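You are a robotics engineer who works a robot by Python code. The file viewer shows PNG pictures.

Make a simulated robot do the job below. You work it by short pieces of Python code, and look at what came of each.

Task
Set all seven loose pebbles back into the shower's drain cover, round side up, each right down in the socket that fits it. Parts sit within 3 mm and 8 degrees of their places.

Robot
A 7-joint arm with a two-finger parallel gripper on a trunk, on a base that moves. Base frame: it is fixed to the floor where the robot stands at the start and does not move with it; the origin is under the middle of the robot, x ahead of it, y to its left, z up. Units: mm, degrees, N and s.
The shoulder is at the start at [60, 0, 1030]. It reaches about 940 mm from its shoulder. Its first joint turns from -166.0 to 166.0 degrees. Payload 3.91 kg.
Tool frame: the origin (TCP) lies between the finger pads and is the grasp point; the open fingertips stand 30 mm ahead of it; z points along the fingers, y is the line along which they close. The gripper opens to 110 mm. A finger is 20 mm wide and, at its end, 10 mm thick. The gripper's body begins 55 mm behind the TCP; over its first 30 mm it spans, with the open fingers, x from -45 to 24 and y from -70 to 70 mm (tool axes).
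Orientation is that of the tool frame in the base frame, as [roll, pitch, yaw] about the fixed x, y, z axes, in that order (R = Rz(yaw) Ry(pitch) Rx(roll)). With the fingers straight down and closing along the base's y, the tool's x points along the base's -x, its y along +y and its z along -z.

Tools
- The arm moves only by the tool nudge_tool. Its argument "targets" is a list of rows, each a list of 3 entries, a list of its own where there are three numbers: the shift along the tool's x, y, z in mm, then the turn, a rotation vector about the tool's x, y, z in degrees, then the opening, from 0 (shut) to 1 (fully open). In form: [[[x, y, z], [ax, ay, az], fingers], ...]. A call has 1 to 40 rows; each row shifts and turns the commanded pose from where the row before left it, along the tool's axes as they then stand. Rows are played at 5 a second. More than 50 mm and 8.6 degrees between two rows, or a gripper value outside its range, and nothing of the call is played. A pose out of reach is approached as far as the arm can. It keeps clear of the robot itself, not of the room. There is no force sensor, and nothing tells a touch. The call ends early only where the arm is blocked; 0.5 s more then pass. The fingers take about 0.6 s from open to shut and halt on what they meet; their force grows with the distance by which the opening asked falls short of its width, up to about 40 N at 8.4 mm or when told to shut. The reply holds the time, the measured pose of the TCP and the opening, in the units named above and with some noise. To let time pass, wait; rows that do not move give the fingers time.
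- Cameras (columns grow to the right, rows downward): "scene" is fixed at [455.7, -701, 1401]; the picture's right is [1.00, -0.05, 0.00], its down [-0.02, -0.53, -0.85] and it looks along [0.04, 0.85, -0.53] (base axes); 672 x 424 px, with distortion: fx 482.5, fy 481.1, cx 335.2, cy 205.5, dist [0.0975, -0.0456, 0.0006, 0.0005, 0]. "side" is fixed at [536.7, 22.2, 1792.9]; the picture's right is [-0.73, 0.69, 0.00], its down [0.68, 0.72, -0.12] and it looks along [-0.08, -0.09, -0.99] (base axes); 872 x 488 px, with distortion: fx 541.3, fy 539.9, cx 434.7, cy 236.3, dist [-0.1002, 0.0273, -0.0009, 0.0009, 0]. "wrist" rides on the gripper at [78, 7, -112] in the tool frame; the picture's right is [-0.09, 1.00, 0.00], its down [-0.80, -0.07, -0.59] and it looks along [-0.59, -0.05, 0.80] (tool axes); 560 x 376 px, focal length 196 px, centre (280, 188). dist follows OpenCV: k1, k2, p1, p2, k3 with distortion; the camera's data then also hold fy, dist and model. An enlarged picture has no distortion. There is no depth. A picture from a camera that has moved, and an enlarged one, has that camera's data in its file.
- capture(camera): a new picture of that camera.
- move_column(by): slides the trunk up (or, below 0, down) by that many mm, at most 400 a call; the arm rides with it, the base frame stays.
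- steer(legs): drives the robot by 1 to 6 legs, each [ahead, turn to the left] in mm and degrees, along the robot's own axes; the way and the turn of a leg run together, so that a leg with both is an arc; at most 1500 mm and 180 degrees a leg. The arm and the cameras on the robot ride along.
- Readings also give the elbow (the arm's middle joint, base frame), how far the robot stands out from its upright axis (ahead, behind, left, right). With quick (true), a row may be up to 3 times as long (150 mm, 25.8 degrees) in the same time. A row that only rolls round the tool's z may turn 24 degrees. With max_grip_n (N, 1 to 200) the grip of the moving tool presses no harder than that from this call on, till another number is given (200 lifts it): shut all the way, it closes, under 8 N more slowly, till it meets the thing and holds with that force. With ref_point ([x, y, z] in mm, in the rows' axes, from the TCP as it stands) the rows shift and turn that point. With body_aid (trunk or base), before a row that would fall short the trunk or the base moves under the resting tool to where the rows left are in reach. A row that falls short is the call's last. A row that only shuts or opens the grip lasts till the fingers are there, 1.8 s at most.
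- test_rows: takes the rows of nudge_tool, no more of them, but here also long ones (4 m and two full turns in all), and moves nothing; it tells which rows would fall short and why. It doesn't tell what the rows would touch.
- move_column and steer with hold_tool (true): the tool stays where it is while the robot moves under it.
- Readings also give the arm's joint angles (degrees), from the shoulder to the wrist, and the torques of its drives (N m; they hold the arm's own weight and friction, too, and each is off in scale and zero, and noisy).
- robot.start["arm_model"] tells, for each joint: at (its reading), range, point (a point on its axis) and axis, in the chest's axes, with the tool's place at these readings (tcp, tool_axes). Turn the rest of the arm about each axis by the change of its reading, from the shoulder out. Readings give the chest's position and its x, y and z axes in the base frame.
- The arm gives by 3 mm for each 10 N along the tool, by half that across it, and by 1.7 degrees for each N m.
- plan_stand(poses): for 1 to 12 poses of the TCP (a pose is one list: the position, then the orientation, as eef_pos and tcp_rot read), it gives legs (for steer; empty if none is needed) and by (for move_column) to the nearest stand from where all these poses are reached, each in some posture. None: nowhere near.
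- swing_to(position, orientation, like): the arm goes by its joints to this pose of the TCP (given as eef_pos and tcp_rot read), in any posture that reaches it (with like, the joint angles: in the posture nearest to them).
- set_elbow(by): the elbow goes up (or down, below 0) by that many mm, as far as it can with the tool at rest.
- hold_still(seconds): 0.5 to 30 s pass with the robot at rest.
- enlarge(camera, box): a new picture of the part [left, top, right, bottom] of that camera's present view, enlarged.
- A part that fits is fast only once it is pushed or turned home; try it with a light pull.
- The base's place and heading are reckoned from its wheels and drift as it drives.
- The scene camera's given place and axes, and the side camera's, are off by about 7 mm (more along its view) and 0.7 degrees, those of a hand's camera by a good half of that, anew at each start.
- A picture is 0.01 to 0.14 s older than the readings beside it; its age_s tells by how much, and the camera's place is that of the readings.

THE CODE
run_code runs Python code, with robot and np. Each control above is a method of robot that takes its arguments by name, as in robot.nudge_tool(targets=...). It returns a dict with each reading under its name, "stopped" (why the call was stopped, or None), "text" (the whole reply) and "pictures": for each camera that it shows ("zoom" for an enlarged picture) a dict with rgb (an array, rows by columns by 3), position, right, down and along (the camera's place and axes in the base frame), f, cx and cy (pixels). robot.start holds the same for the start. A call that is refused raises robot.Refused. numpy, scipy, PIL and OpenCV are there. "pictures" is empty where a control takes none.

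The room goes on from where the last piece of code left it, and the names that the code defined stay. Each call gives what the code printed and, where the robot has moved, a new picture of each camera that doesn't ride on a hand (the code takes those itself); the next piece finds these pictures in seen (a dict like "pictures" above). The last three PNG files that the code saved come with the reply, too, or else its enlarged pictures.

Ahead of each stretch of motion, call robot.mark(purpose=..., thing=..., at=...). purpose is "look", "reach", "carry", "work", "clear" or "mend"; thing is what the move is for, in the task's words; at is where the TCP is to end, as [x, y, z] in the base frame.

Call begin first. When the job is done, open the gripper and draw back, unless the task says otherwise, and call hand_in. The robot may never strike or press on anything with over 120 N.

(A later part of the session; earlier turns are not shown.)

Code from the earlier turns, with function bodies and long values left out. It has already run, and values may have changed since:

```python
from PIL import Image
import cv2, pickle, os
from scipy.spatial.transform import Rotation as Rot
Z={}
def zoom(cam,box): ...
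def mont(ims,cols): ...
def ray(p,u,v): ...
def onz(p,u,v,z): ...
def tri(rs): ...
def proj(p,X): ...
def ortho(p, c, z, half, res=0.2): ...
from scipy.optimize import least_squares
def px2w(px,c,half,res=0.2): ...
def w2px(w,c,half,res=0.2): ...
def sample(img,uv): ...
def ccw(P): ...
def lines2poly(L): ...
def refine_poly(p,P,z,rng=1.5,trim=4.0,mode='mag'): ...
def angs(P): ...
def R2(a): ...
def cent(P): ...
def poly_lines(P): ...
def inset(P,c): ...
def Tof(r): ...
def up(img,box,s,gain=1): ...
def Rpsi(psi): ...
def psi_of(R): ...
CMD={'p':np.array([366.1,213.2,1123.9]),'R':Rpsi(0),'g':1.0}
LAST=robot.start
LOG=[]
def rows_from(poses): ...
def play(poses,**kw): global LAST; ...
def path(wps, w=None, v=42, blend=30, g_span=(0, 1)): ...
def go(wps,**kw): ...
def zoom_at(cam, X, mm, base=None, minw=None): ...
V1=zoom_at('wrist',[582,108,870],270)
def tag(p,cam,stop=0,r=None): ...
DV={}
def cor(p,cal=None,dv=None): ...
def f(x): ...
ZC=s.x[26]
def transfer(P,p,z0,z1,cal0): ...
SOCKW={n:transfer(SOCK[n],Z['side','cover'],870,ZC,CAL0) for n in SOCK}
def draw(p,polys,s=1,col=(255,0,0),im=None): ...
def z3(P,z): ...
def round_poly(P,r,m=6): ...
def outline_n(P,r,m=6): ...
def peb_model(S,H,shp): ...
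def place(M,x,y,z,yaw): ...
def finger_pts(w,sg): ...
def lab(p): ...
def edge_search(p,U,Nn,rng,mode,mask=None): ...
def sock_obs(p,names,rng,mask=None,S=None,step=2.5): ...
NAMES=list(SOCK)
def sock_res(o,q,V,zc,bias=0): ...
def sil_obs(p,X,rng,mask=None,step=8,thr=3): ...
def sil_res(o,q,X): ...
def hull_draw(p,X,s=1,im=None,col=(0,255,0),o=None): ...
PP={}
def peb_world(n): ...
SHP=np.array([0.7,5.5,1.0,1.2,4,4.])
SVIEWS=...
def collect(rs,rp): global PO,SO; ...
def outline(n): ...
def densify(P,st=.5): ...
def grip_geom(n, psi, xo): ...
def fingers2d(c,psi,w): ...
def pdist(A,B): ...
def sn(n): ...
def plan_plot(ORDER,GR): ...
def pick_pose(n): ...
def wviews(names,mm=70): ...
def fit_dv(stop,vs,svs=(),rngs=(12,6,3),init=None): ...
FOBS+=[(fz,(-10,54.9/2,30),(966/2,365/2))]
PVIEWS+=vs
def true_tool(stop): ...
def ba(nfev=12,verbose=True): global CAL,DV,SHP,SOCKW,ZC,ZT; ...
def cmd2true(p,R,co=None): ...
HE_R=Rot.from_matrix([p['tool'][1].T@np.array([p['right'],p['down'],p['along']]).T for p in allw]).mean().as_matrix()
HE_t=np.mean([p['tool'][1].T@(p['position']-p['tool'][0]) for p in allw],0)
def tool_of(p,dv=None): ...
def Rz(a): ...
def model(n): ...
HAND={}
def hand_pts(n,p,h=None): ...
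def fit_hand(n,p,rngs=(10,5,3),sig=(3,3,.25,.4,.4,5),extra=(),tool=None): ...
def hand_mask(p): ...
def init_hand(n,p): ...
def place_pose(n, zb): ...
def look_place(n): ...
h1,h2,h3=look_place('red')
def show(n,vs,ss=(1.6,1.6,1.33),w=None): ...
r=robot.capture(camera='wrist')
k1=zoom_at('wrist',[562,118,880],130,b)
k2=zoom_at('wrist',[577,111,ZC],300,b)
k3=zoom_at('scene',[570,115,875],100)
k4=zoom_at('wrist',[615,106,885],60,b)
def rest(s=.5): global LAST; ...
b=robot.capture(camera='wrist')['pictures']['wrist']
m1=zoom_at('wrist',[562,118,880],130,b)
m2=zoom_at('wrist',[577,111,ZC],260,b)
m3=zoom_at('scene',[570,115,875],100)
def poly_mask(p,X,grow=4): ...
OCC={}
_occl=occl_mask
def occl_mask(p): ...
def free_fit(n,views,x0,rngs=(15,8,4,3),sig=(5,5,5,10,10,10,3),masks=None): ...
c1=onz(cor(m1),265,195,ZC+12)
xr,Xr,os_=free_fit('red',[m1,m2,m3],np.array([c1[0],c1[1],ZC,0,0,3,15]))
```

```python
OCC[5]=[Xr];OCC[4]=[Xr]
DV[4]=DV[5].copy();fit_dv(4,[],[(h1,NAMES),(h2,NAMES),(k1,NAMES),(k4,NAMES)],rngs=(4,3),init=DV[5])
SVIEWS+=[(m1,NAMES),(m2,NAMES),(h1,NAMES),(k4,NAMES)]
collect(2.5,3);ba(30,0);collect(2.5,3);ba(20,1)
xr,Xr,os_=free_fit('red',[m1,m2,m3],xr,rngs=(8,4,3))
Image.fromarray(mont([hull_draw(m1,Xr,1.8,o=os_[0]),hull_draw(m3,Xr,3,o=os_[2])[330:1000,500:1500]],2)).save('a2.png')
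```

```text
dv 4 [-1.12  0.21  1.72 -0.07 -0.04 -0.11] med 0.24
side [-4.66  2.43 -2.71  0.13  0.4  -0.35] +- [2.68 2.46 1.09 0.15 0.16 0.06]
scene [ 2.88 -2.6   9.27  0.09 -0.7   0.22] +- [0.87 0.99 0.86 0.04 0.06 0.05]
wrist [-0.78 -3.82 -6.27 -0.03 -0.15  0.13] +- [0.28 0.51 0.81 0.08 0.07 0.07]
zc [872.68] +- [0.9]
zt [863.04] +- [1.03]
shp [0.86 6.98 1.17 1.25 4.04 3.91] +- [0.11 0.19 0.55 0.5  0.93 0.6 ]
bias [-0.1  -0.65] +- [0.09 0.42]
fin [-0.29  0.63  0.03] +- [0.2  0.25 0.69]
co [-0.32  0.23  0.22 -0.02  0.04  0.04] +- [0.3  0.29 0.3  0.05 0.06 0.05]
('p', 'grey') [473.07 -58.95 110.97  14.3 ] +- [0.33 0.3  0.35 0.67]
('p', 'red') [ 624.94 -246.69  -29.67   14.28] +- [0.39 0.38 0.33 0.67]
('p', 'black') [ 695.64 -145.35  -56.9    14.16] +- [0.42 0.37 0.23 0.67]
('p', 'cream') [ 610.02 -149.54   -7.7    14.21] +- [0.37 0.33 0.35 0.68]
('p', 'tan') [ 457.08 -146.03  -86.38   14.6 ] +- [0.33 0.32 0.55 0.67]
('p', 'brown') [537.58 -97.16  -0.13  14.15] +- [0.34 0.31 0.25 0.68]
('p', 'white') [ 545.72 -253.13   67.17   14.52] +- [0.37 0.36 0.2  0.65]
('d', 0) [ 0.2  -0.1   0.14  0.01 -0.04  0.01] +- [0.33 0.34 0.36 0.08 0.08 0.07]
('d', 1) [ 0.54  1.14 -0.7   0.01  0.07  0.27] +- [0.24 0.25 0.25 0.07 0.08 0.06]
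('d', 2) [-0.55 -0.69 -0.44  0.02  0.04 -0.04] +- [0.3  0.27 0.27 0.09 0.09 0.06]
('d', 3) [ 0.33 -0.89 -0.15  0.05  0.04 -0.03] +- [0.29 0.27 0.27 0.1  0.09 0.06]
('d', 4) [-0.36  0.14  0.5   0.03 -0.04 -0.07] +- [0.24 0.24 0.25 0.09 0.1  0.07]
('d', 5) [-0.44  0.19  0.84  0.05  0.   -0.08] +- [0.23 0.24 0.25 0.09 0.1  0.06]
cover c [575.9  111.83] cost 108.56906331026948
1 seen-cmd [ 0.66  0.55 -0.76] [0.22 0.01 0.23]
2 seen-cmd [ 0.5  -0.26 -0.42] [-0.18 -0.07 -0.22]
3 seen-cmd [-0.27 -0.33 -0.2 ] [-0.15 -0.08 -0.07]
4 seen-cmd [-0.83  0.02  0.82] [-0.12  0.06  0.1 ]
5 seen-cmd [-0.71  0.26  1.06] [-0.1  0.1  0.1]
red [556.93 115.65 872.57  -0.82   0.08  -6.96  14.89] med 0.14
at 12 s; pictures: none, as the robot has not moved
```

View /workdir/runs/start0/a2.png

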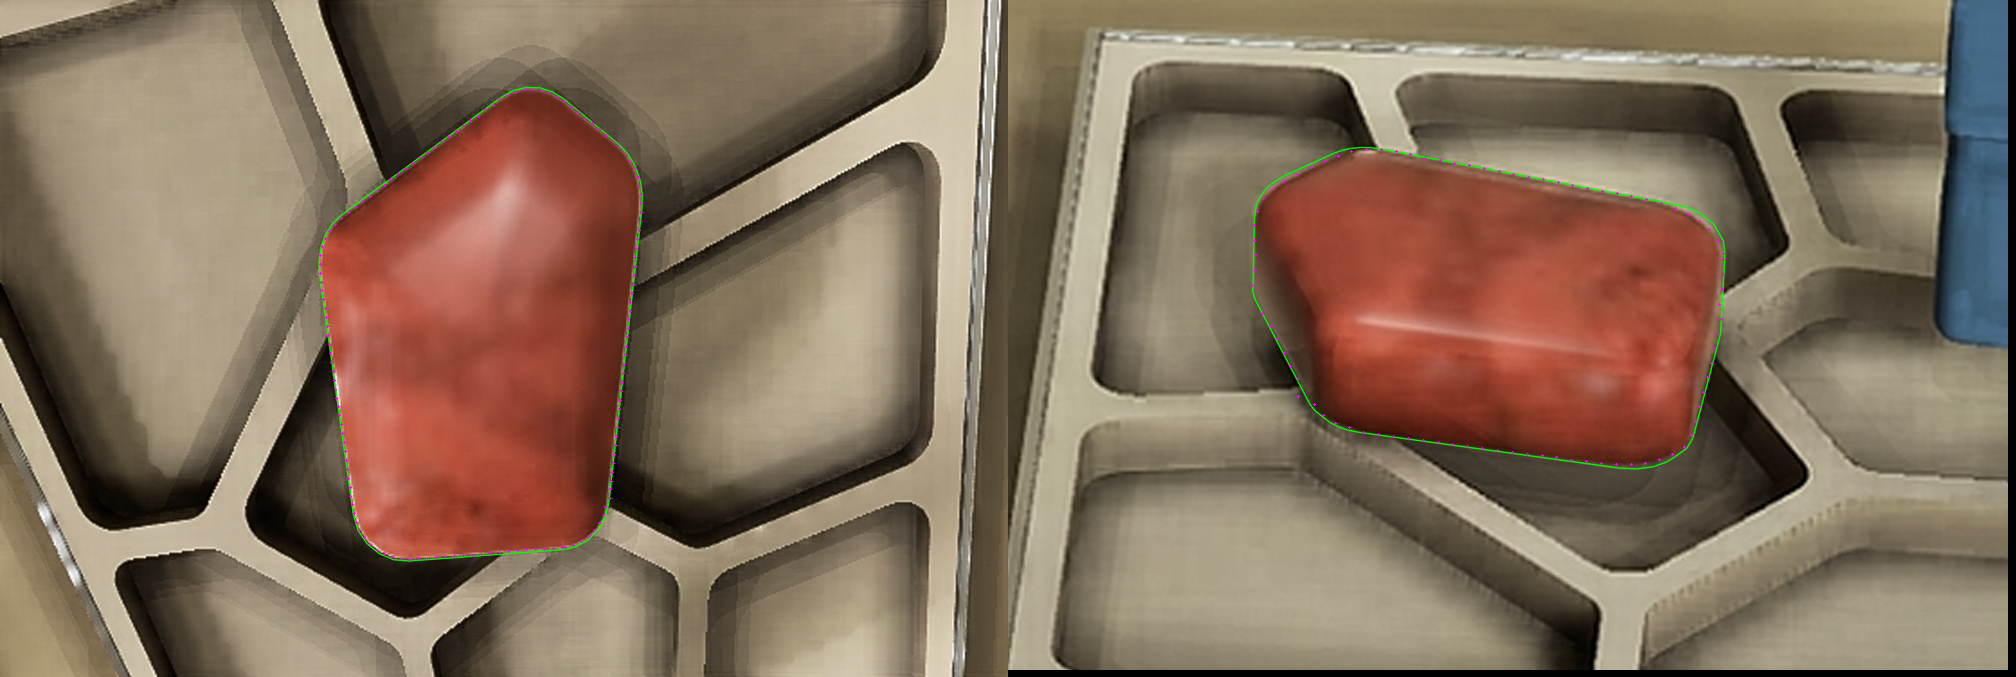

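```python
def flat_grips(n):
    O=densify(outline(n),.2);out=[]
    for a in sn(n):
        psi=a-90;L=O@R2(psi);top=L[L[:,1]>L[:,1].max()-.08];bot=L[L[:,1]<L[:,1].min()+.05]
        out.append((round(float((psi+180)%360-180),1),'w',round(float(np.ptp(L[:,1])),1),'flat',top[:,0].min().round(1).item(),top[:,0].max().round(1).item(),'opp',bot[:,0].min().round(1).item(),bot[:,0].max().round(1).item()))
    return out
for n in NAMES:
    print(n)
    for g in flat_grips(n):print('   ',g)
```

```text
grey
    (94.0, 'w', 48.1, 'flat', -6.8, 15.4, 'opp', 6.9, 7.6)
    (163.5, 'w', 37.6, 'flat', -18.6, 14.7, 'opp', -15.2, -13.7)
    (-98.0, 'w', 48.9, 'flat', -11.5, 14.5, 'opp', -11.4, -10.8)
    (-8.1, 'w', 37.9, 'flat', -20.3, 16.9, 'opp', 15.3, 17.1)
red
    (44.9, 'w', 58.3, 'flat', -7.6, 2.3, 'opp', -0.6, 0.2)
    (107.9, 'w', 49.6, 'flat', -7.3, 17.7, 'opp', -0.1, 1.0)
    (169.7, 'w', 40.1, 'flat', -19.4, 12.3, 'opp', 16.9, 18.1)
    (-98.0, 'w', 53.1, 'flat', -9.9, 14.6, 'opp', -8.6, -7.4)
    (-16.6, 'w', 39.2, 'flat', -20.0, 17.3, 'opp', -10.3, -9.1)
black
    (39.7, 'w', 54.8, 'flat', -22.0, 5.6, 'opp', 5.9, 7.1)
    (75.9, 'w', 63.0, 'flat', -15.3, -5.9, 'opp', -10.0, -8.1)
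    (172.0, 'w', 39.9, 'flat', -23.2, 28.5, 'opp', 8.3, 10.3)
    (-97.9, 'w', 63.3, 'flat', -14.4, 12.4, 'opp', 10.6, 12.5)
    (-10.5, 'w', 40.6, 'flat', -11.0, 22.5, 'opp', -27.4, -26.0)
cream
    (97.1, 'w', 37.3, 'flat', -18.1, 20.3, 'opp', 12.1, 13.9)
    (175.6, 'w', 49.6, 'flat', -8.3, 7.8, 'opp', 13.6, 14.8)
    (-134.7, 'w', 53.5, 'flat', -1.9, 10.7, 'opp', -4.8, -3.1)
    (-85.7, 'w', 37.6, 'flat', -14.6, 13.8, 'opp', -19.5, -18.0)
    (-8.0, 'w', 49.1, 'flat', -16.1, 10.1, 'opp', -6.8, -4.9)
tan
    (37.7, 'w', 45.2, 'flat', -10.4, 3.5, 'opp', -10.3, -8.5)
    (127.0, 'w', 37.8, 'flat', -16.6, 16.8, 'opp', 5.0, 5.9)
    (-140.5, 'w', 45.1, 'flat', -7.9, 11.2, 'opp', 7.6, 9.6)
    (-72.2, 'w', 39.9, 'flat', -10.9, 12.7, 'opp', -12.9, -11.1)
    (-4.2, 'w', 45.4, 'flat', -9.8, 8.5, 'opp', 2.5, 3.8)
brown
    (82.0, 'w', 36.4, 'flat', -28.8, 30.0, 'opp', -14.7, -13.3)
    (-178.6, 'w', 69.8, 'flat', 0.1, 13.6, 'opp', 3.3, 4.3)
    (-141.2, 'w', 59.8, 'flat', -0.9, 17.6, 'opp', -16.5, -14.8)
    (-82.9, 'w', 39.3, 'flat', -28.4, 18.4, 'opp', 24.7, 25.3)
    (-8.0, 'w', 70.6, 'flat', -9.2, 3.9, 'opp', -9.3, -7.9)
white
    (1.6, 'w', 55.1, 'flat', -14.7, 0.3, 'opp', 22.1, 23.1)
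    (82.1, 'w', 56.2, 'flat', -15.5, 21.2, 'opp', -9.3, -6.6)
    (171.9, 'w', 50.7, 'flat', -26.1, 18.2, 'opp', 3.7, 5.1)
    (-99.3, 'w', 56.9, 'flat', 5.8, 15.0, 'opp', -20.4, -18.0)
    (-52.9, 'w', 49.0, 'flat', -20.1, 23.9, 'opp', -2.9, -1.0)
at 12 s; pictures: none, as the robot has not moved
```

```python
GR={'red':(-16.6,-5),'grey':(-86,-4.5),'cream':(-8,-3),'tan':(38.6,-3),'black':(81,-7),'brown':(1.4,-5),'white':(-8.1,-2)}
def off_now(stop=None):
    stop=stop or len(LOG);tp,tR=true_tool(stop);return tp-LOG[stop-1][0],psi_of(tR)-psi_of(LOG[stop-1][1])
off,dps=off_now(5);print(off,dps)
psi,xo=GR['red'];c,w,_,_=grip_geom('red',psi,xo);c=xr[:2]+R2(xr[5])@c;ps=psi+xr[5]
tgt=np.r_[c,xr[2]+30+3.8]-off;print(tgt,ps,w)
robot.mark(purpose='mend',thing='red pebble',at=[float(x) for x in tgt])
p=CMD['p']
P=path([(p[0]-10,p[1]+2,928,psi_of(CMD['R'])-2),(tgt[0],tgt[1],928,ps),(*tgt,ps)],w=w+16,v=13,blend=14,g_span=(0,.25))
for q in P:print(q[0].round(1),round(q[2]*110))
```

```text
[-1.10914048  0.59359117  1.13223365] 0.13622109945347383
[552.96582461 115.92901483 905.23555016] -23.558138367379847 39.22741744613499
[613.4 106.2 918.2] 9
[606.3 107.6 925.2] 35
[594.6 109.5 927.9] 55
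[582.5 111.4 928. ] 55
[570.4 113.2 928. ] 55
[558.5 115.1 926.4] 55
[553.  115.9 916.4] 55
[553.  115.9 908. ] 55
[553.  115.9 905.2] 55
at 12 s; pictures: none, as the robot has not moved
```

```python
P+=[(tgt,Rpsi(ps),P[-1][2]),(tgt,Rpsi(ps),0.0),(tgt,Rpsi(ps),0.0)]
play(P,max_grip_n=20)
b=robot.capture(camera='wrist')['pictures']['wrist']
g1=zoom_at('wrist',xr[:3]+[0,0,7],100,b);g3=zoom_at('wrist',[560,111,ZC],260,b);g2=zoom_at('scene',xr[:3]+[0,0,7],100)
OCC[len(LOG)]=[Xr];fit_dv(len(LOG),[],[(g1,NAMES),(g3,NAMES)],rngs=(8,4,3));print(off_now())
t,R=tool_of(g1);HAND['red']=(R.T@(np.r_[xr[:2],ZC]-t),R.T@Rz(xr[5]));PP['red'][3]=14.7
os_=fit_hand('red',g1)
show('red',[g1,g3,g2])
```

```text
t 15.1 pos [553.  117.3 905.2] psi -23.4 w 38.3 dev [ 0.03  1.37 -0.04] [-0.08 -0.18  0.16] stopped None q [-11.6, 32.0, 2.4, 103.4, -2.0, 44.6, 38.4]
dv 6 [ 0.2   0.78  0.14 -0.04  0.12  0.03] med 0.23
(array([0.23504059, 2.14969986, 0.10268288]), np.float64(0.19328306985416788))
hand red change [0.63 0.93 0.   0.78 1.37 0.95] pos [-3.5   1.81 30.85] tilt [-1.51  0.59] n [168] med 0.13
at 15 s; pictures: scene, side, b.png
```

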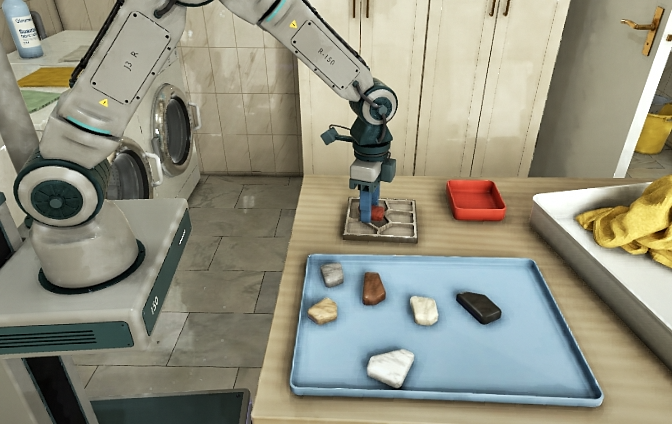

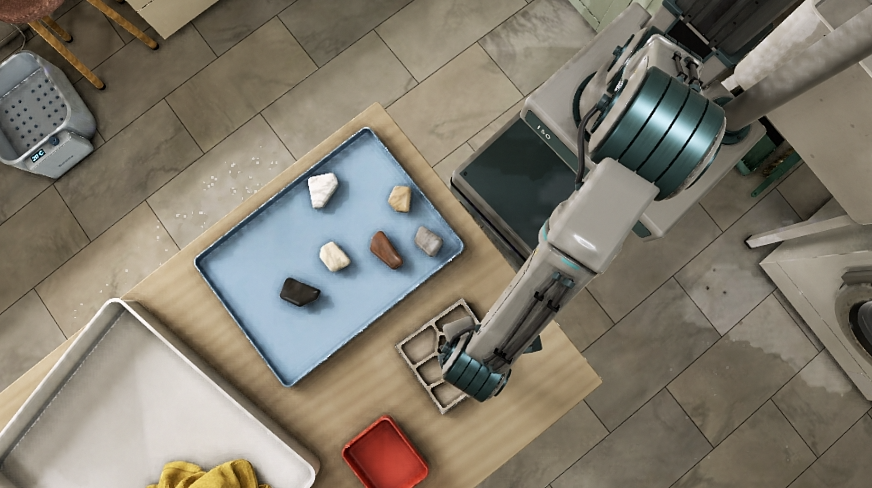

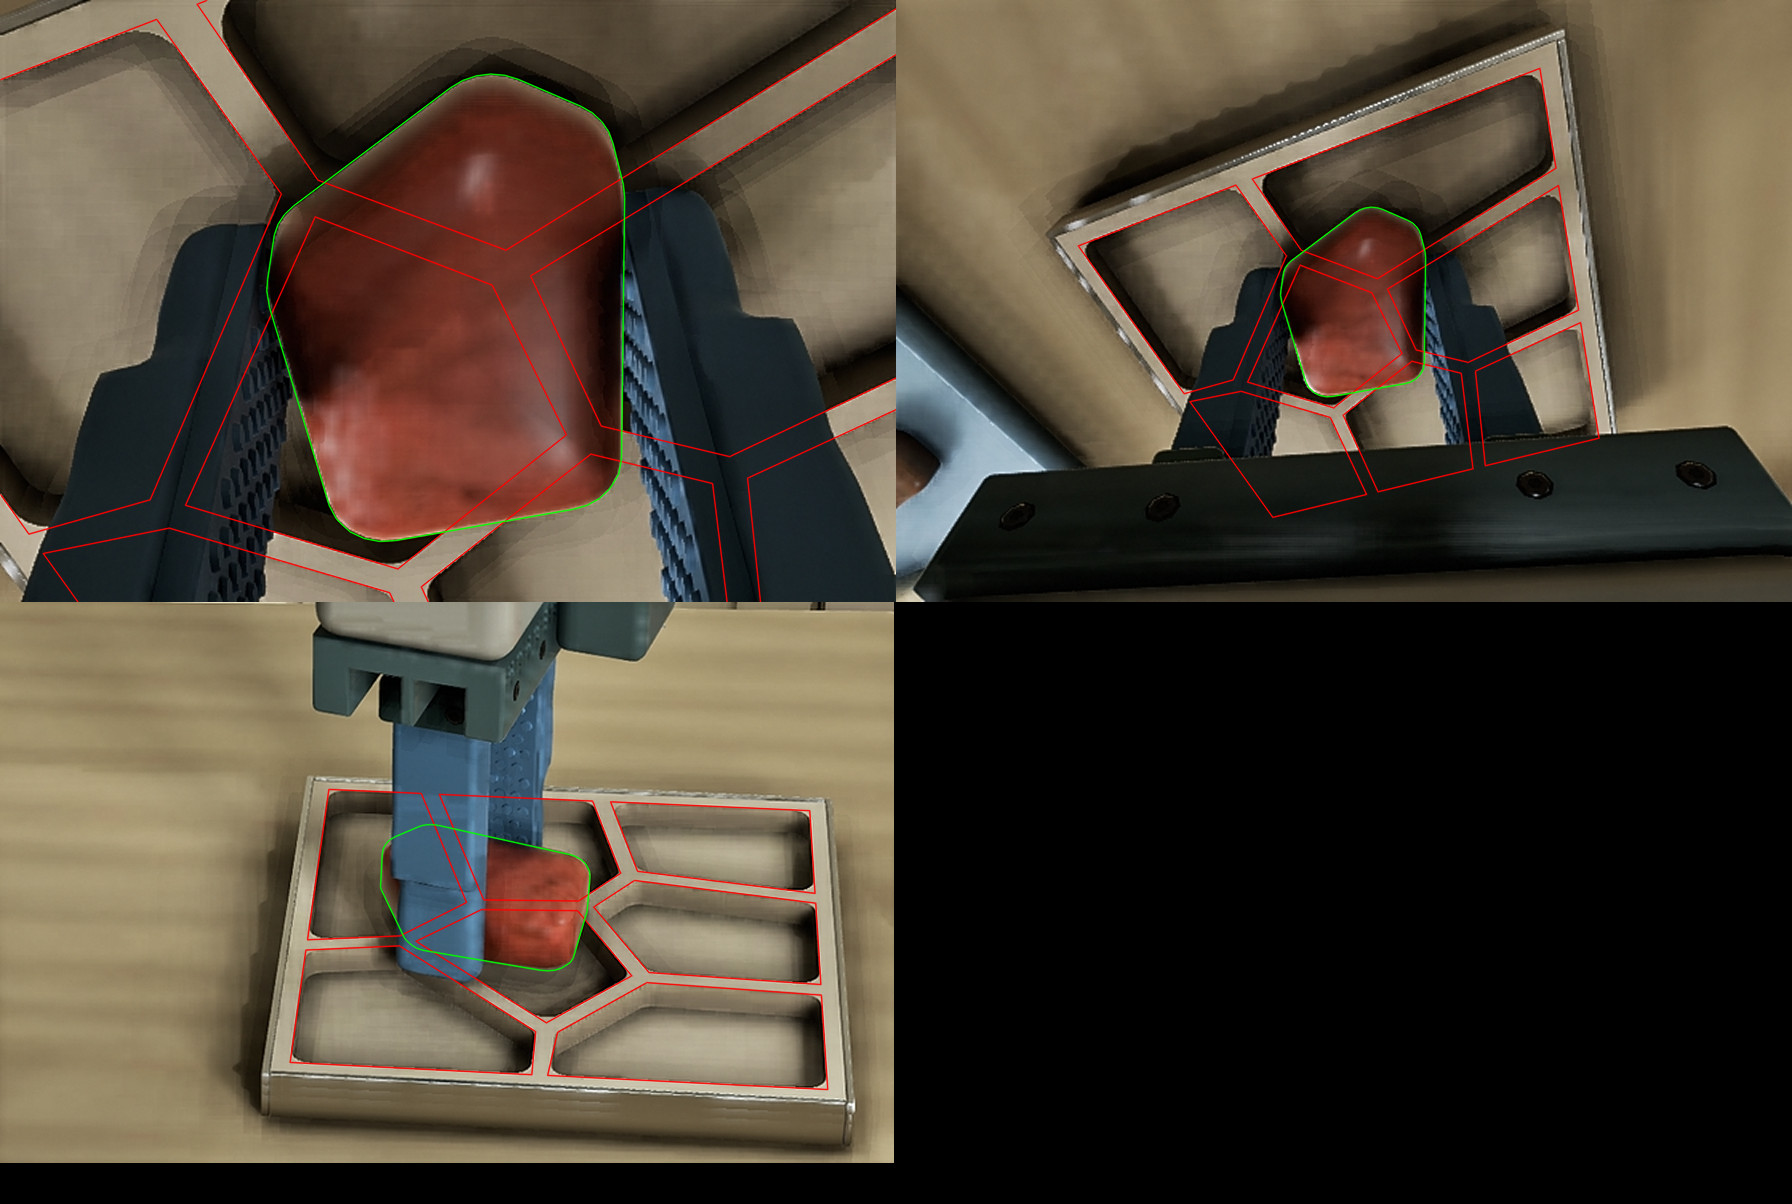

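```python
for p in [Z['w0','cov'],V1,PVIEWS[19][0],PVIEWS[-1][0],h1,k1,m1,g1,g3]:
    t,R=p['tool'];Rc=np.array([p['right'],p['down'],p['along']]).T
    print(p['stop'],t,(R.T@(p['position']-t)).round(2),Rot.from_matrix(R.T@Rc@HE_R.T).as_rotvec(degrees=True).round(2),tool_of(p)[0].round(2),p['age_s'])
print(HE_t,ZC,xr,HAND['red'])
```

```text
0 [ 365.9  213.5 1123.7] [  77.5     5.57 -111.36] [-0.09 -0.12 -0.09] [ 366.28  212.36 1123.5 ] 0.1
1 [ 499.8   89.7 1010.1] [  77.5     6.46 -110.88] [ 0.04 -0.08  0.  ] [ 500.37   90.31 1008.53] 0.099
2 [ 625.4 -251.6  925.2] [  77.38    7.37 -112.68] [-0.01  0.05 -0.07] [ 625.24 -251.84  925.51] 0.098
3 [ 625.4 -248.7  898.9] [  77.44    7.01 -112.38] [-0.05  0.06  0.09] [ 625.7  -249.45  899.2 ] 0.074
4 [614.7 106.  916. ] [  75.57    6.28 -109.19] [-0.05  0.04  0.07] [615.92 105.12 913.77] 0.089
4 [614.7 106.  916. ] [  75.57    6.28 -109.19] [-0.05  0.04  0.07] [615.92 105.12 913.77] 0.089
5 [614.9 106.2 915.9] [  75.47    6.3  -109.19] [-0.04  0.05  0.07] [616.13 105.35 914.01] 0.099
6 [553.  117.3 905.2] [  77.33    5.6  -109.97] [ 0.09 -0.04  0.04] [552.76 116.6  903.52] 0.07
6 [553.  117.3 905.2] [  77.33    5.6  -109.97] [ 0.09 -0.04  0.04] [552.76 116.6  903.52] 0.07
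[  77.444416      6.89921088 -111.85634186] 872.6779899921107 [556.9317889  115.65220867 872.5677838   -0.81809239   0.07679265  -6.95813837  14.89135187] (array([-3.4969083 ,  1.81043452, 30.84869107]), array([[-0.96329315,  0.26715657, -0.02633755],
       [ 0.26697428,  0.96364887,  0.01027525],
       [ 0.02812525,  0.00286663, -0.9996003 ]]))
at 15 s; pictures: none, as the robot has not moved
```

```python
def rigid(p):
    if p['cam']=='wrist':
        p.setdefault('pos_rep',np.array(p['position']));R=np.array([p['right'],p['down'],p['along']]).T@HE_R.T
        p['position']=p['tool'][0]+R@HE_t
    return p
OCC[6]=[hand_pts('red',g1)]
SVIEWS+=[(g1,NAMES),(g3,NAMES)]
collect(2.5,3)
allp={id(p):p for p in [p for p,_ in SVIEWS]+[p for p,_ in PVIEWS]+[p for p,_,_ in FOBS]+[h2,k1,k2]}
done=set()
for p in allp.values():
    if p['cam']=='wrist':
        old=np.array(p['position']);rigid(p)
        if p['stop'] not in done and p['stop'] in DV:DV[p['stop']][:3]+=old-p['position'];done.add(p['stop'])
ba(30,0);collect(2.5,3);ba(20,1)
_zoom_at=zoom_at
def zoom_at(*a,**k):return rigid(_zoom_at(*a,**k))
```

```text
side [-4.88 -1.06 -3.08 -0.03  0.42 -0.35] +- [2.66 2.44 1.08 0.15 0.16 0.06]
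scene [ 2.54 -1.07  8.56  0.22 -0.72  0.25] +- [0.86 1.   0.85 0.04 0.06 0.05]
wrist [-2.05 -3.79 -5.92 -0.01 -0.1   0.2 ] +- [0.28 0.5  0.8  0.07 0.07 0.06]
zc [873.8] +- [0.89]
zt [863.41] +- [0.96]
shp [0.91 6.95 1.45 1.42 4.35 4.32] +- [0.11 0.18 0.48 0.37 0.91 0.59]
bias [-0.09 -0.45] +- [0.08 0.41]
fin [-0.3   0.62 -0.  ] +- [0.2  0.24 0.69]
co [-0.32  0.46 -0.07 -0.09  0.02  0.06] +- [0.29 0.28 0.29 0.05 0.06 0.05]
('p', 'grey') [472.35 -59.42 110.93  14.87] +- [0.32 0.3  0.35 0.59]
('p', 'red') [ 624.08 -247.22  -29.68   14.54] +- [0.39 0.38 0.33 0.59]
('p', 'black') [ 694.8  -146.01  -56.96   14.55] +- [0.4  0.36 0.23 0.58]
('p', 'cream') [ 609.22 -150.16   -7.73   14.63] +- [0.36 0.33 0.35 0.59]
('p', 'tan') [ 456.34 -146.48  -86.28   15.06] +- [0.33 0.32 0.56 0.58]
('p', 'brown') [536.84 -97.66  -0.14  14.63] +- [0.33 0.31 0.25 0.6 ]
('p', 'white') [ 544.98 -253.6    67.2    14.75] +- [0.36 0.36 0.2  0.57]
('d', 0) [-0.06 -0.13  0.26 -0.15 -0.1  -0.03] +- [0.32 0.34 0.35 0.08 0.08 0.07]
('d', 1) [-0.08  1.03 -0.38  0.01  0.06  0.27] +- [0.23 0.23 0.24 0.07 0.08 0.05]
('d', 2) [-0.28 -0.11  0.65  0.08  0.03 -0.03] +- [0.29 0.27 0.26 0.09 0.09 0.06]
('d', 3) [ 0.23 -0.54  0.74  0.09  0.04 -0.02] +- [0.29 0.27 0.26 0.1  0.09 0.06]
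('d', 4) [ 0.45 -0.27 -0.41 -0.   -0.04 -0.07] +- [0.22 0.22 0.24 0.09 0.1  0.07]
('d', 5) [ 0.53 -0.26 -0.27 -0.02 -0.1  -0.08] +- [0.21 0.22 0.23 0.09 0.1  0.06]
('d', 6) [-0.62 -0.23 -0.31 -0.03  0.13  0.02] +- [0.22 0.23 0.24 0.09 0.1  0.07]
cover c [575.14 111.28] cost 102.61282924690948
1 seen-cmd [-0.05  0.32 -0.36] [0.3  0.01 0.22]
2 seen-cmd [0.54 0.26 0.27] [-0.03 -0.07 -0.24]
3 seen-cmd [-0.6  -0.    0.29] [-0.03 -0.06 -0.09]
4 seen-cmd [-0.13 -0.44 -0.04] [-0.08  0.09  0.08]
5 seen-cmd [ 0.15 -0.23  0.  ] [-0.1   0.02  0.08]
6 seen-cmd [-0.29  0.84 -0.37] [-0.02 -0.08  0.12]
at 15 s; pictures: none, as the robot has not moved
```

```python
t,R=tool_of(g1);xr,Xr,_=free_fit('red',[m1,m2,m3],xr+[-.6,-.5,1,0,0,0,0],rngs=(8,4,3))
HAND['red']=(R.T@(np.r_[xr[:2],ZC]-t),R.T@Rz(xr[5]));PP['red'][3]=14.8
os_=fit_hand('red',g1,sig=(3,3,.25,.2,.2,5))
t,ps2=place_pose('red',ZC+22);print(t,ps2)
robot.mark(purpose='carry',thing='red pebble',at=[float(x) for x in place_pose('red',ZC-3)[0]])
p=CMD['p'];ps=psi_of(CMD['R'])
go([(p[0],p[1],t[2],ps),(*t,ps2)],blend=18,v=22)
def measure(n,placed=(),sig=(2,2,.3,1,1,3)):
    st=len(LOG);vs=look_place(n);DV[st]=np.zeros(6)
    OCC[st]=[hand_pts(n,vs[0])]+[seated(m) for m in placed]
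    fit_dv(st,[],[(vs[0],NAMES),(vs[1],NAMES)],rngs=(8,4,3))
    fit_hand(n,vs[0],sig=sig)
    t,R=tool_of(vs[0]);ht,hR=HAND[n];c=t+R@ht;A=R@hR
    print('pebble vs socket: xy',(c[:2]-cent(SOCKW[n])).round(2),'above rim',(c[2]-ZC).round(2),'yaw',np.degrees(np.arctan2(A[1,0],A[0,0])).round(2),'tilt',np.degrees(A[:2,2]).round(2))
    show(n,vs);return vs,c,A
def seated(m):return place(model(m),*cent(SOCKW[m]),ZC-7,0)
vs,c,A=measure('red')
```

```text
red [556.06 114.99 873.29  -1.68   0.12  -6.98  15.8 ] med 0.14
hand red change [ 0.57  1.12 -0.12  0.05  0.49  0.97] pos [-3.55  0.77 30.98] tilt [-0.62 -0.12] n [167] med 0.22
[609.49510581 107.69362752 926.78324992] -15.465917628663043
t 16.7 pos [610.7 109.2 926.7] psi -15.5 w 38.3 dev [ 1.2   1.51 -0.08] [-0.27 -0.24 -0.03] stopped None q [-8.6, 36.8, 3.9, 90.2, -3.2, 52.9, 29.2]
dv 7 [-1.03  0.19 -0.17 -0.09  0.22 -0.25] med 0.24
hand red change [ 0.09 -0.02  0.    0.16  0.66 -0.22] pos [-3.45  0.74 30.98] tilt [-1.28  0.04] n [122] med 0.1
pebble vs socket: xy [0.13 1.5 ] above rim 21.76 yaw 0.06 tilt [1.15 0.04]
at 17 s; pictures: scene, side, b.png
```

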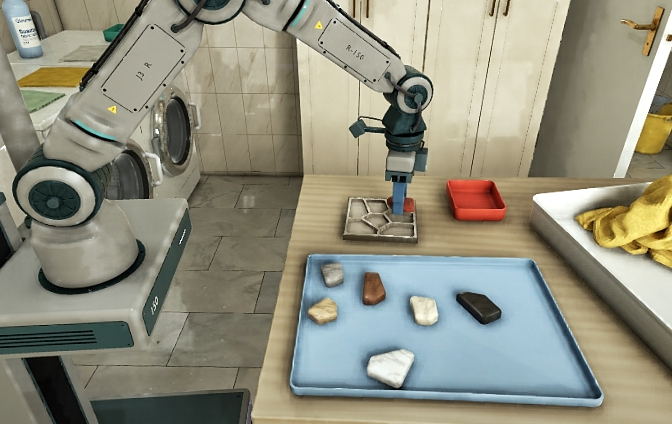

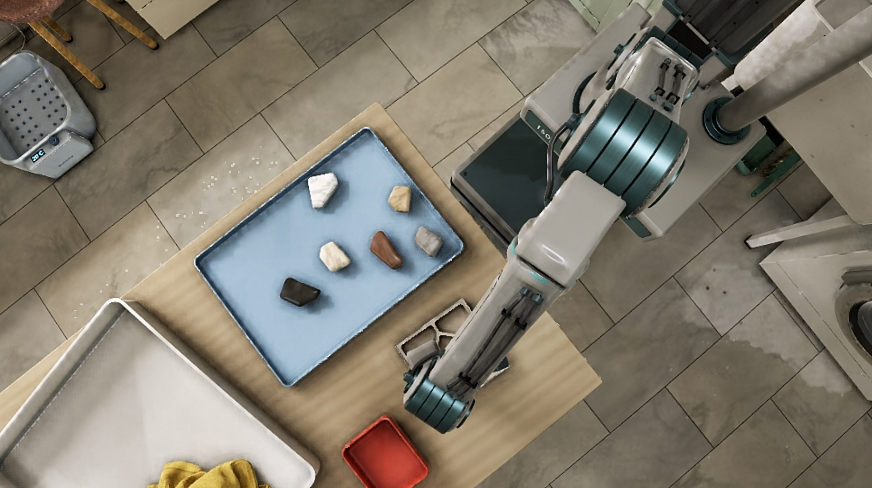

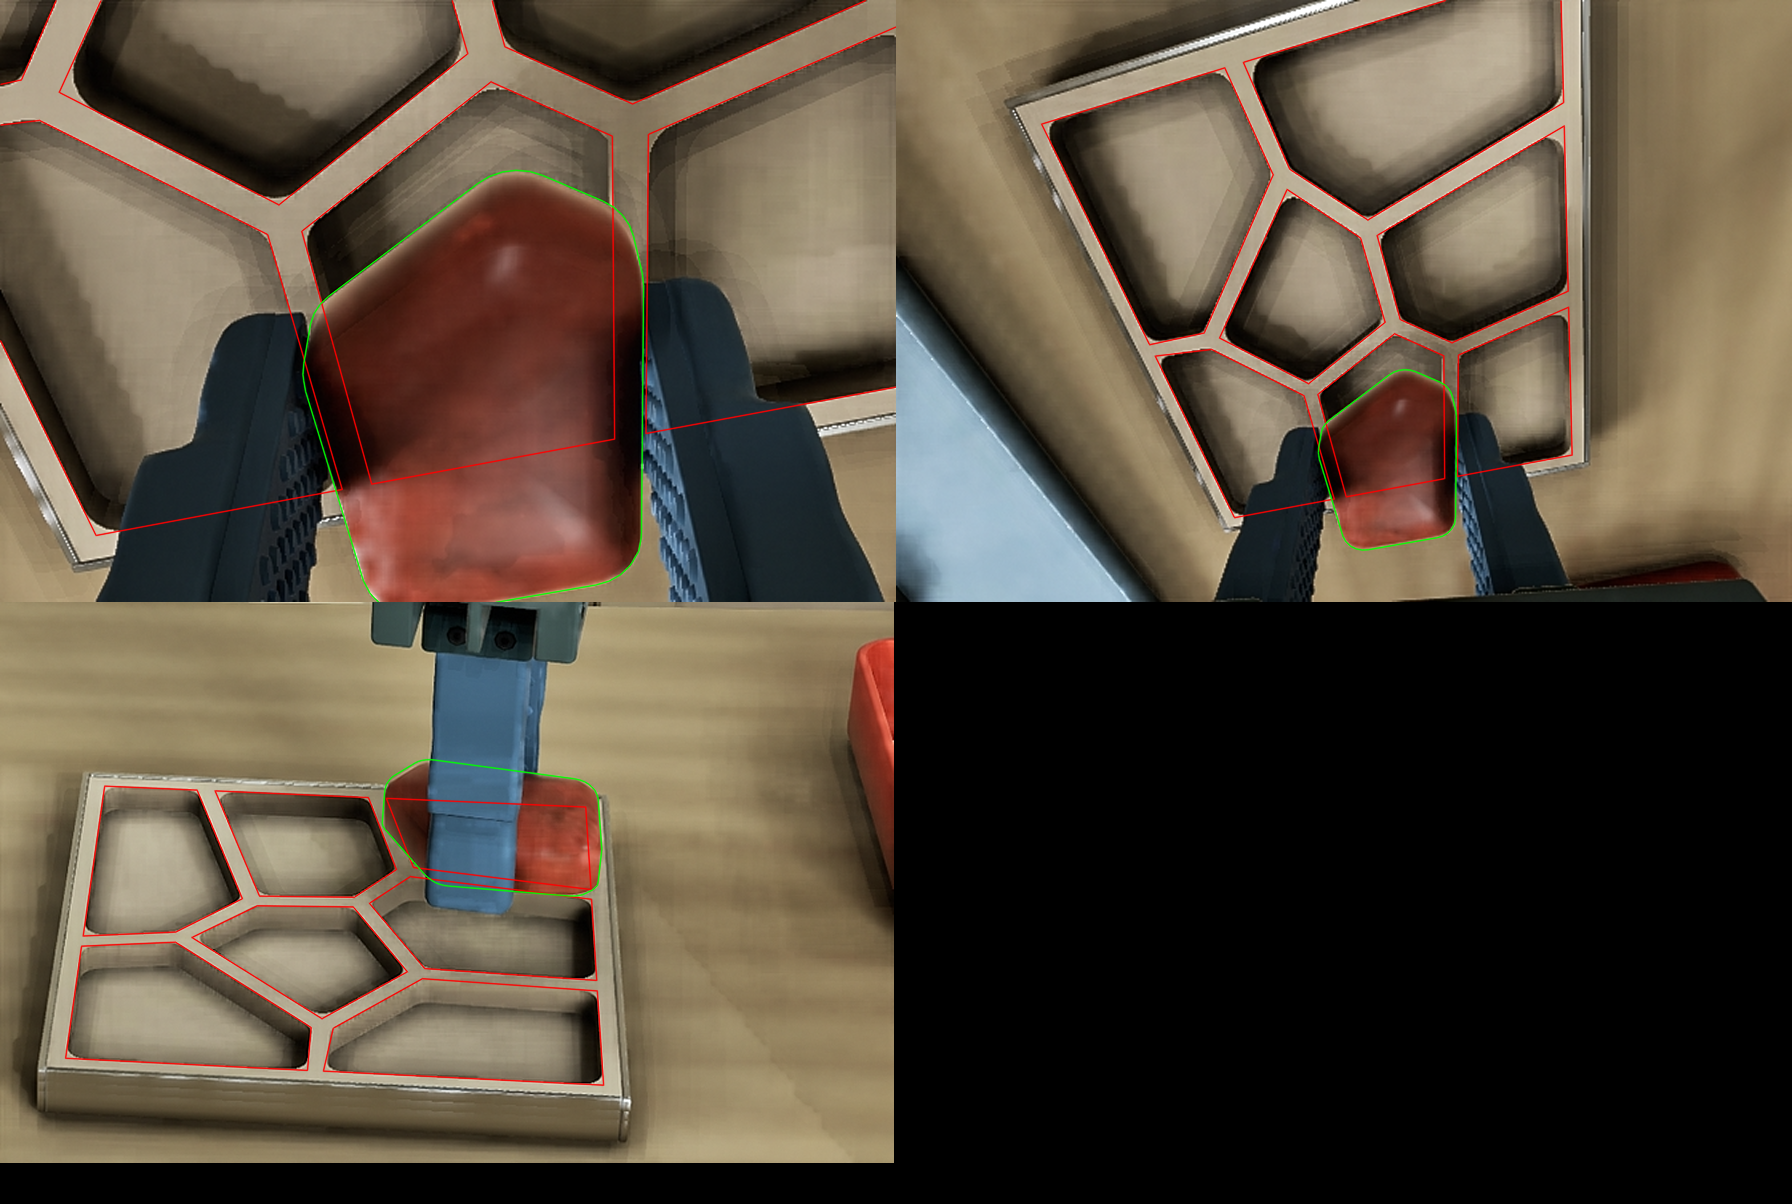

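```python
def corr_target(n,c,A,zb):
    # commanded pose that brings the pebble (now at c, A) over its socket with its bottom at zb
    yaw=np.degrees(np.arctan2(A[1,0],A[0,0]));tp=true_tool(len(LOG))[0]
    newtp=np.r_[cent(SOCKW[n]),zb]-Rz(-yaw)@(c-tp)
    return CMD['p']+newtp-tp,psi_of(CMD['R'])-yaw
t,ps2=corr_target('red',c,A,ZC+2.0);print(t,ps2)
play(path([(t[0],t[1],t[2]+10,ps2),(*t,ps2)],v=10,blend=5))
vs,c,A=measure('red',sig=(1,1,.2,.5,.5,2))
```

```text
[609.3672554  106.20131879 907.0267649 ] -15.526202123044104
t 18.0 pos [610.5 106.9 907.2] psi -15.5 w 38.3 dev [1.13 0.7  0.17] [-0.27 -0.24  0.03] stopped None q [-8.5, 38.2, 3.7, 91.2, -3.3, 50.4, 29.1]
dv 8 [-1.52  0.78 -0.19 -0.05  0.16 -0.09] med 0.23
hand red change [ 0.05 -0.   -0.02  0.01  0.03  0.25] pos [-3.41  0.74 30.96] tilt [-1.31  0.04] n [144] med 0.12
pebble vs socket: xy [-0.51 -0.19] above rim 2.26 yaw -0.15 tilt [1.01 0.02]
at 18 s; pictures: scene, side, b.png
```

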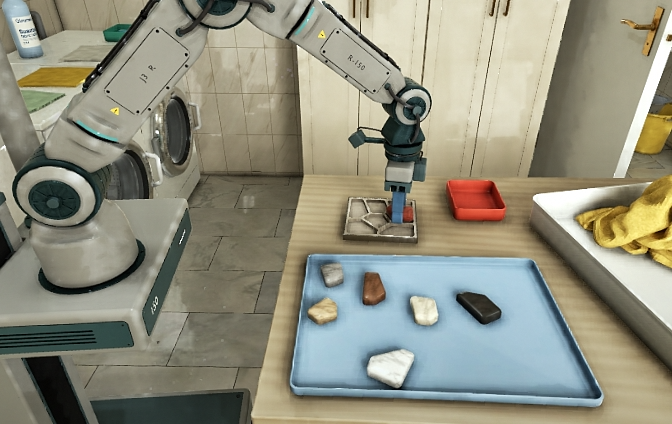

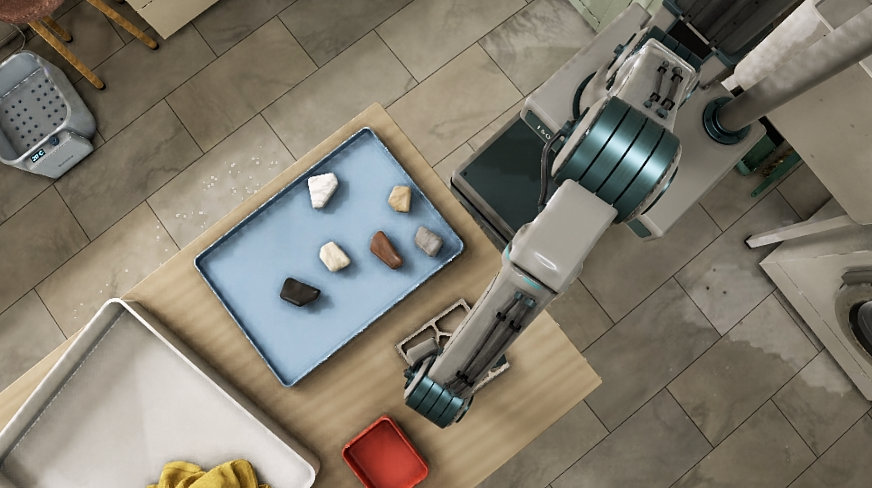

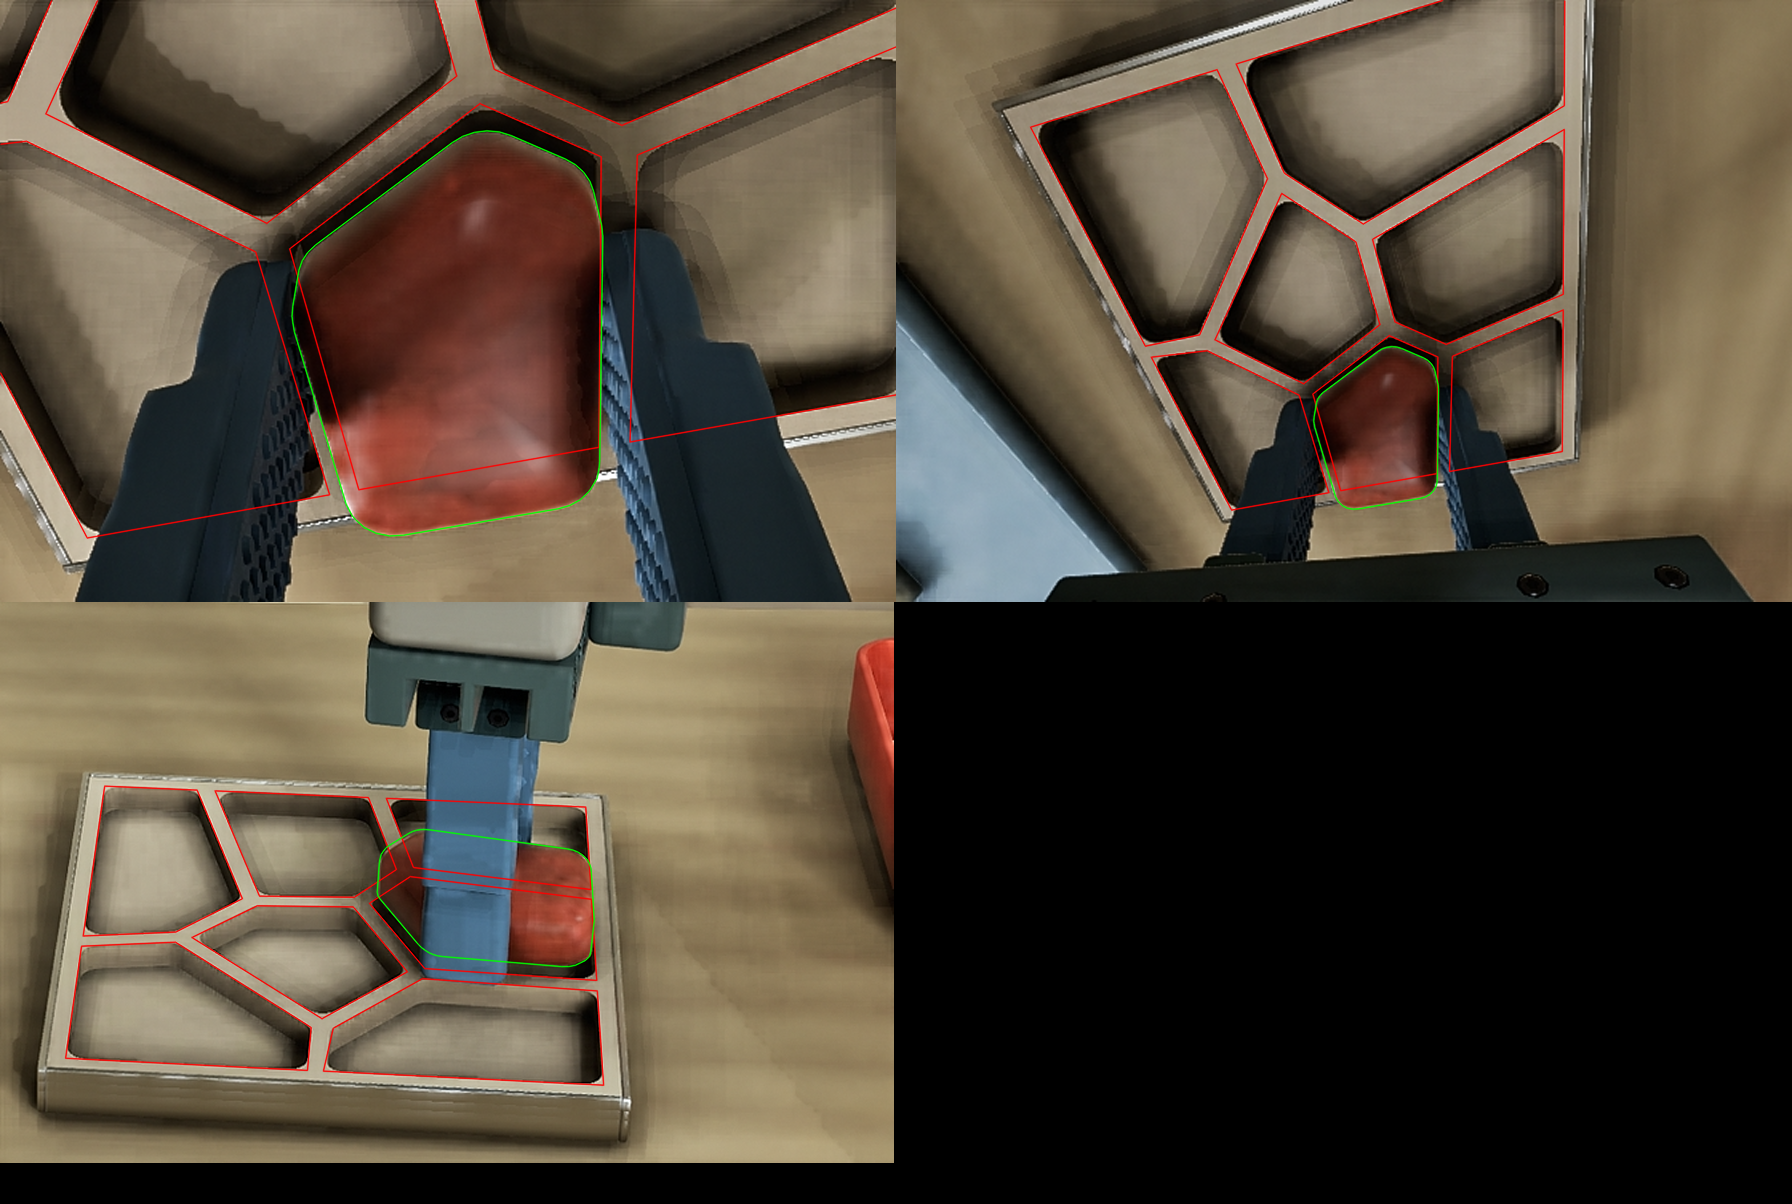

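```python
def insert_release(n,c,A,zb,extra=8,rise=0):
    t,ps2=corr_target(n,c,A,zb);p=CMD['p'];R=Rpsi(ps2);g=(LAST['width']+extra)/110
    mid=np.r_[t[:2],p[2]+(t[2]-p[2])*.3]
    P=[(mid,R,0.),(np.r_[t[:2],p[2]+(t[2]-p[2])*.75],R,0.),(t,R,0.),(t,R,0.),(t,R,g),(t,R,g)]
    return play(P)
def check_seat(n,placed=(),others=True):
    st=len(LOG);vs=look_place(n);DV[st]=np.zeros(6);OCC[st]=[seated(m) for m in list(placed)+[n]]
    fit_dv(st,[],[(vs[0],NAMES),(vs[1],NAMES)],rngs=(8,4,3))
    x,X,os_=free_fit(n,[vs[0],vs[2]],np.r_[cent(SOCKW[n]),ZC-7,0,0,0,PP[n][3]],rngs=(10,6,3),sig=(3,3,5,8,8,5,.1))
    print('offset from seat',(x[:3]-np.r_[cent(SOCKW[n]),ZC-7]).round(2),'angles',x[3:6].round(1))
    Image.fromarray(mont([hull_draw(v,seated(n),s) for v,s in zip(vs,(1.6,1.6,1.33))],2)).save('b.png');return vs
insert_release('red',c,A,ZC-0.5)
vs=check_seat('red')
```

```text
t 19.4 pos [610.5 107.1 905.1] psi -15.5 w 46.5 dev [0.62 0.72 0.83] [-0.14  0.25 -0.12] stopped None q [-8.4, 38.7, 3.8, 90.7, -3.2, 51.0, 29.0]
dv 9 [-0.54  0.42  0.32 -0.11  0.15 -0.  ] med 0.24
red [612.8  106.46 870.2   -7.92   2.18  -0.29  12.68] med 0.38
offset from seat [-0.32 -1.03  3.39] angles [-7.9  2.2 -0.3]
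at 19 s; pictures: scene, side, b.png
```

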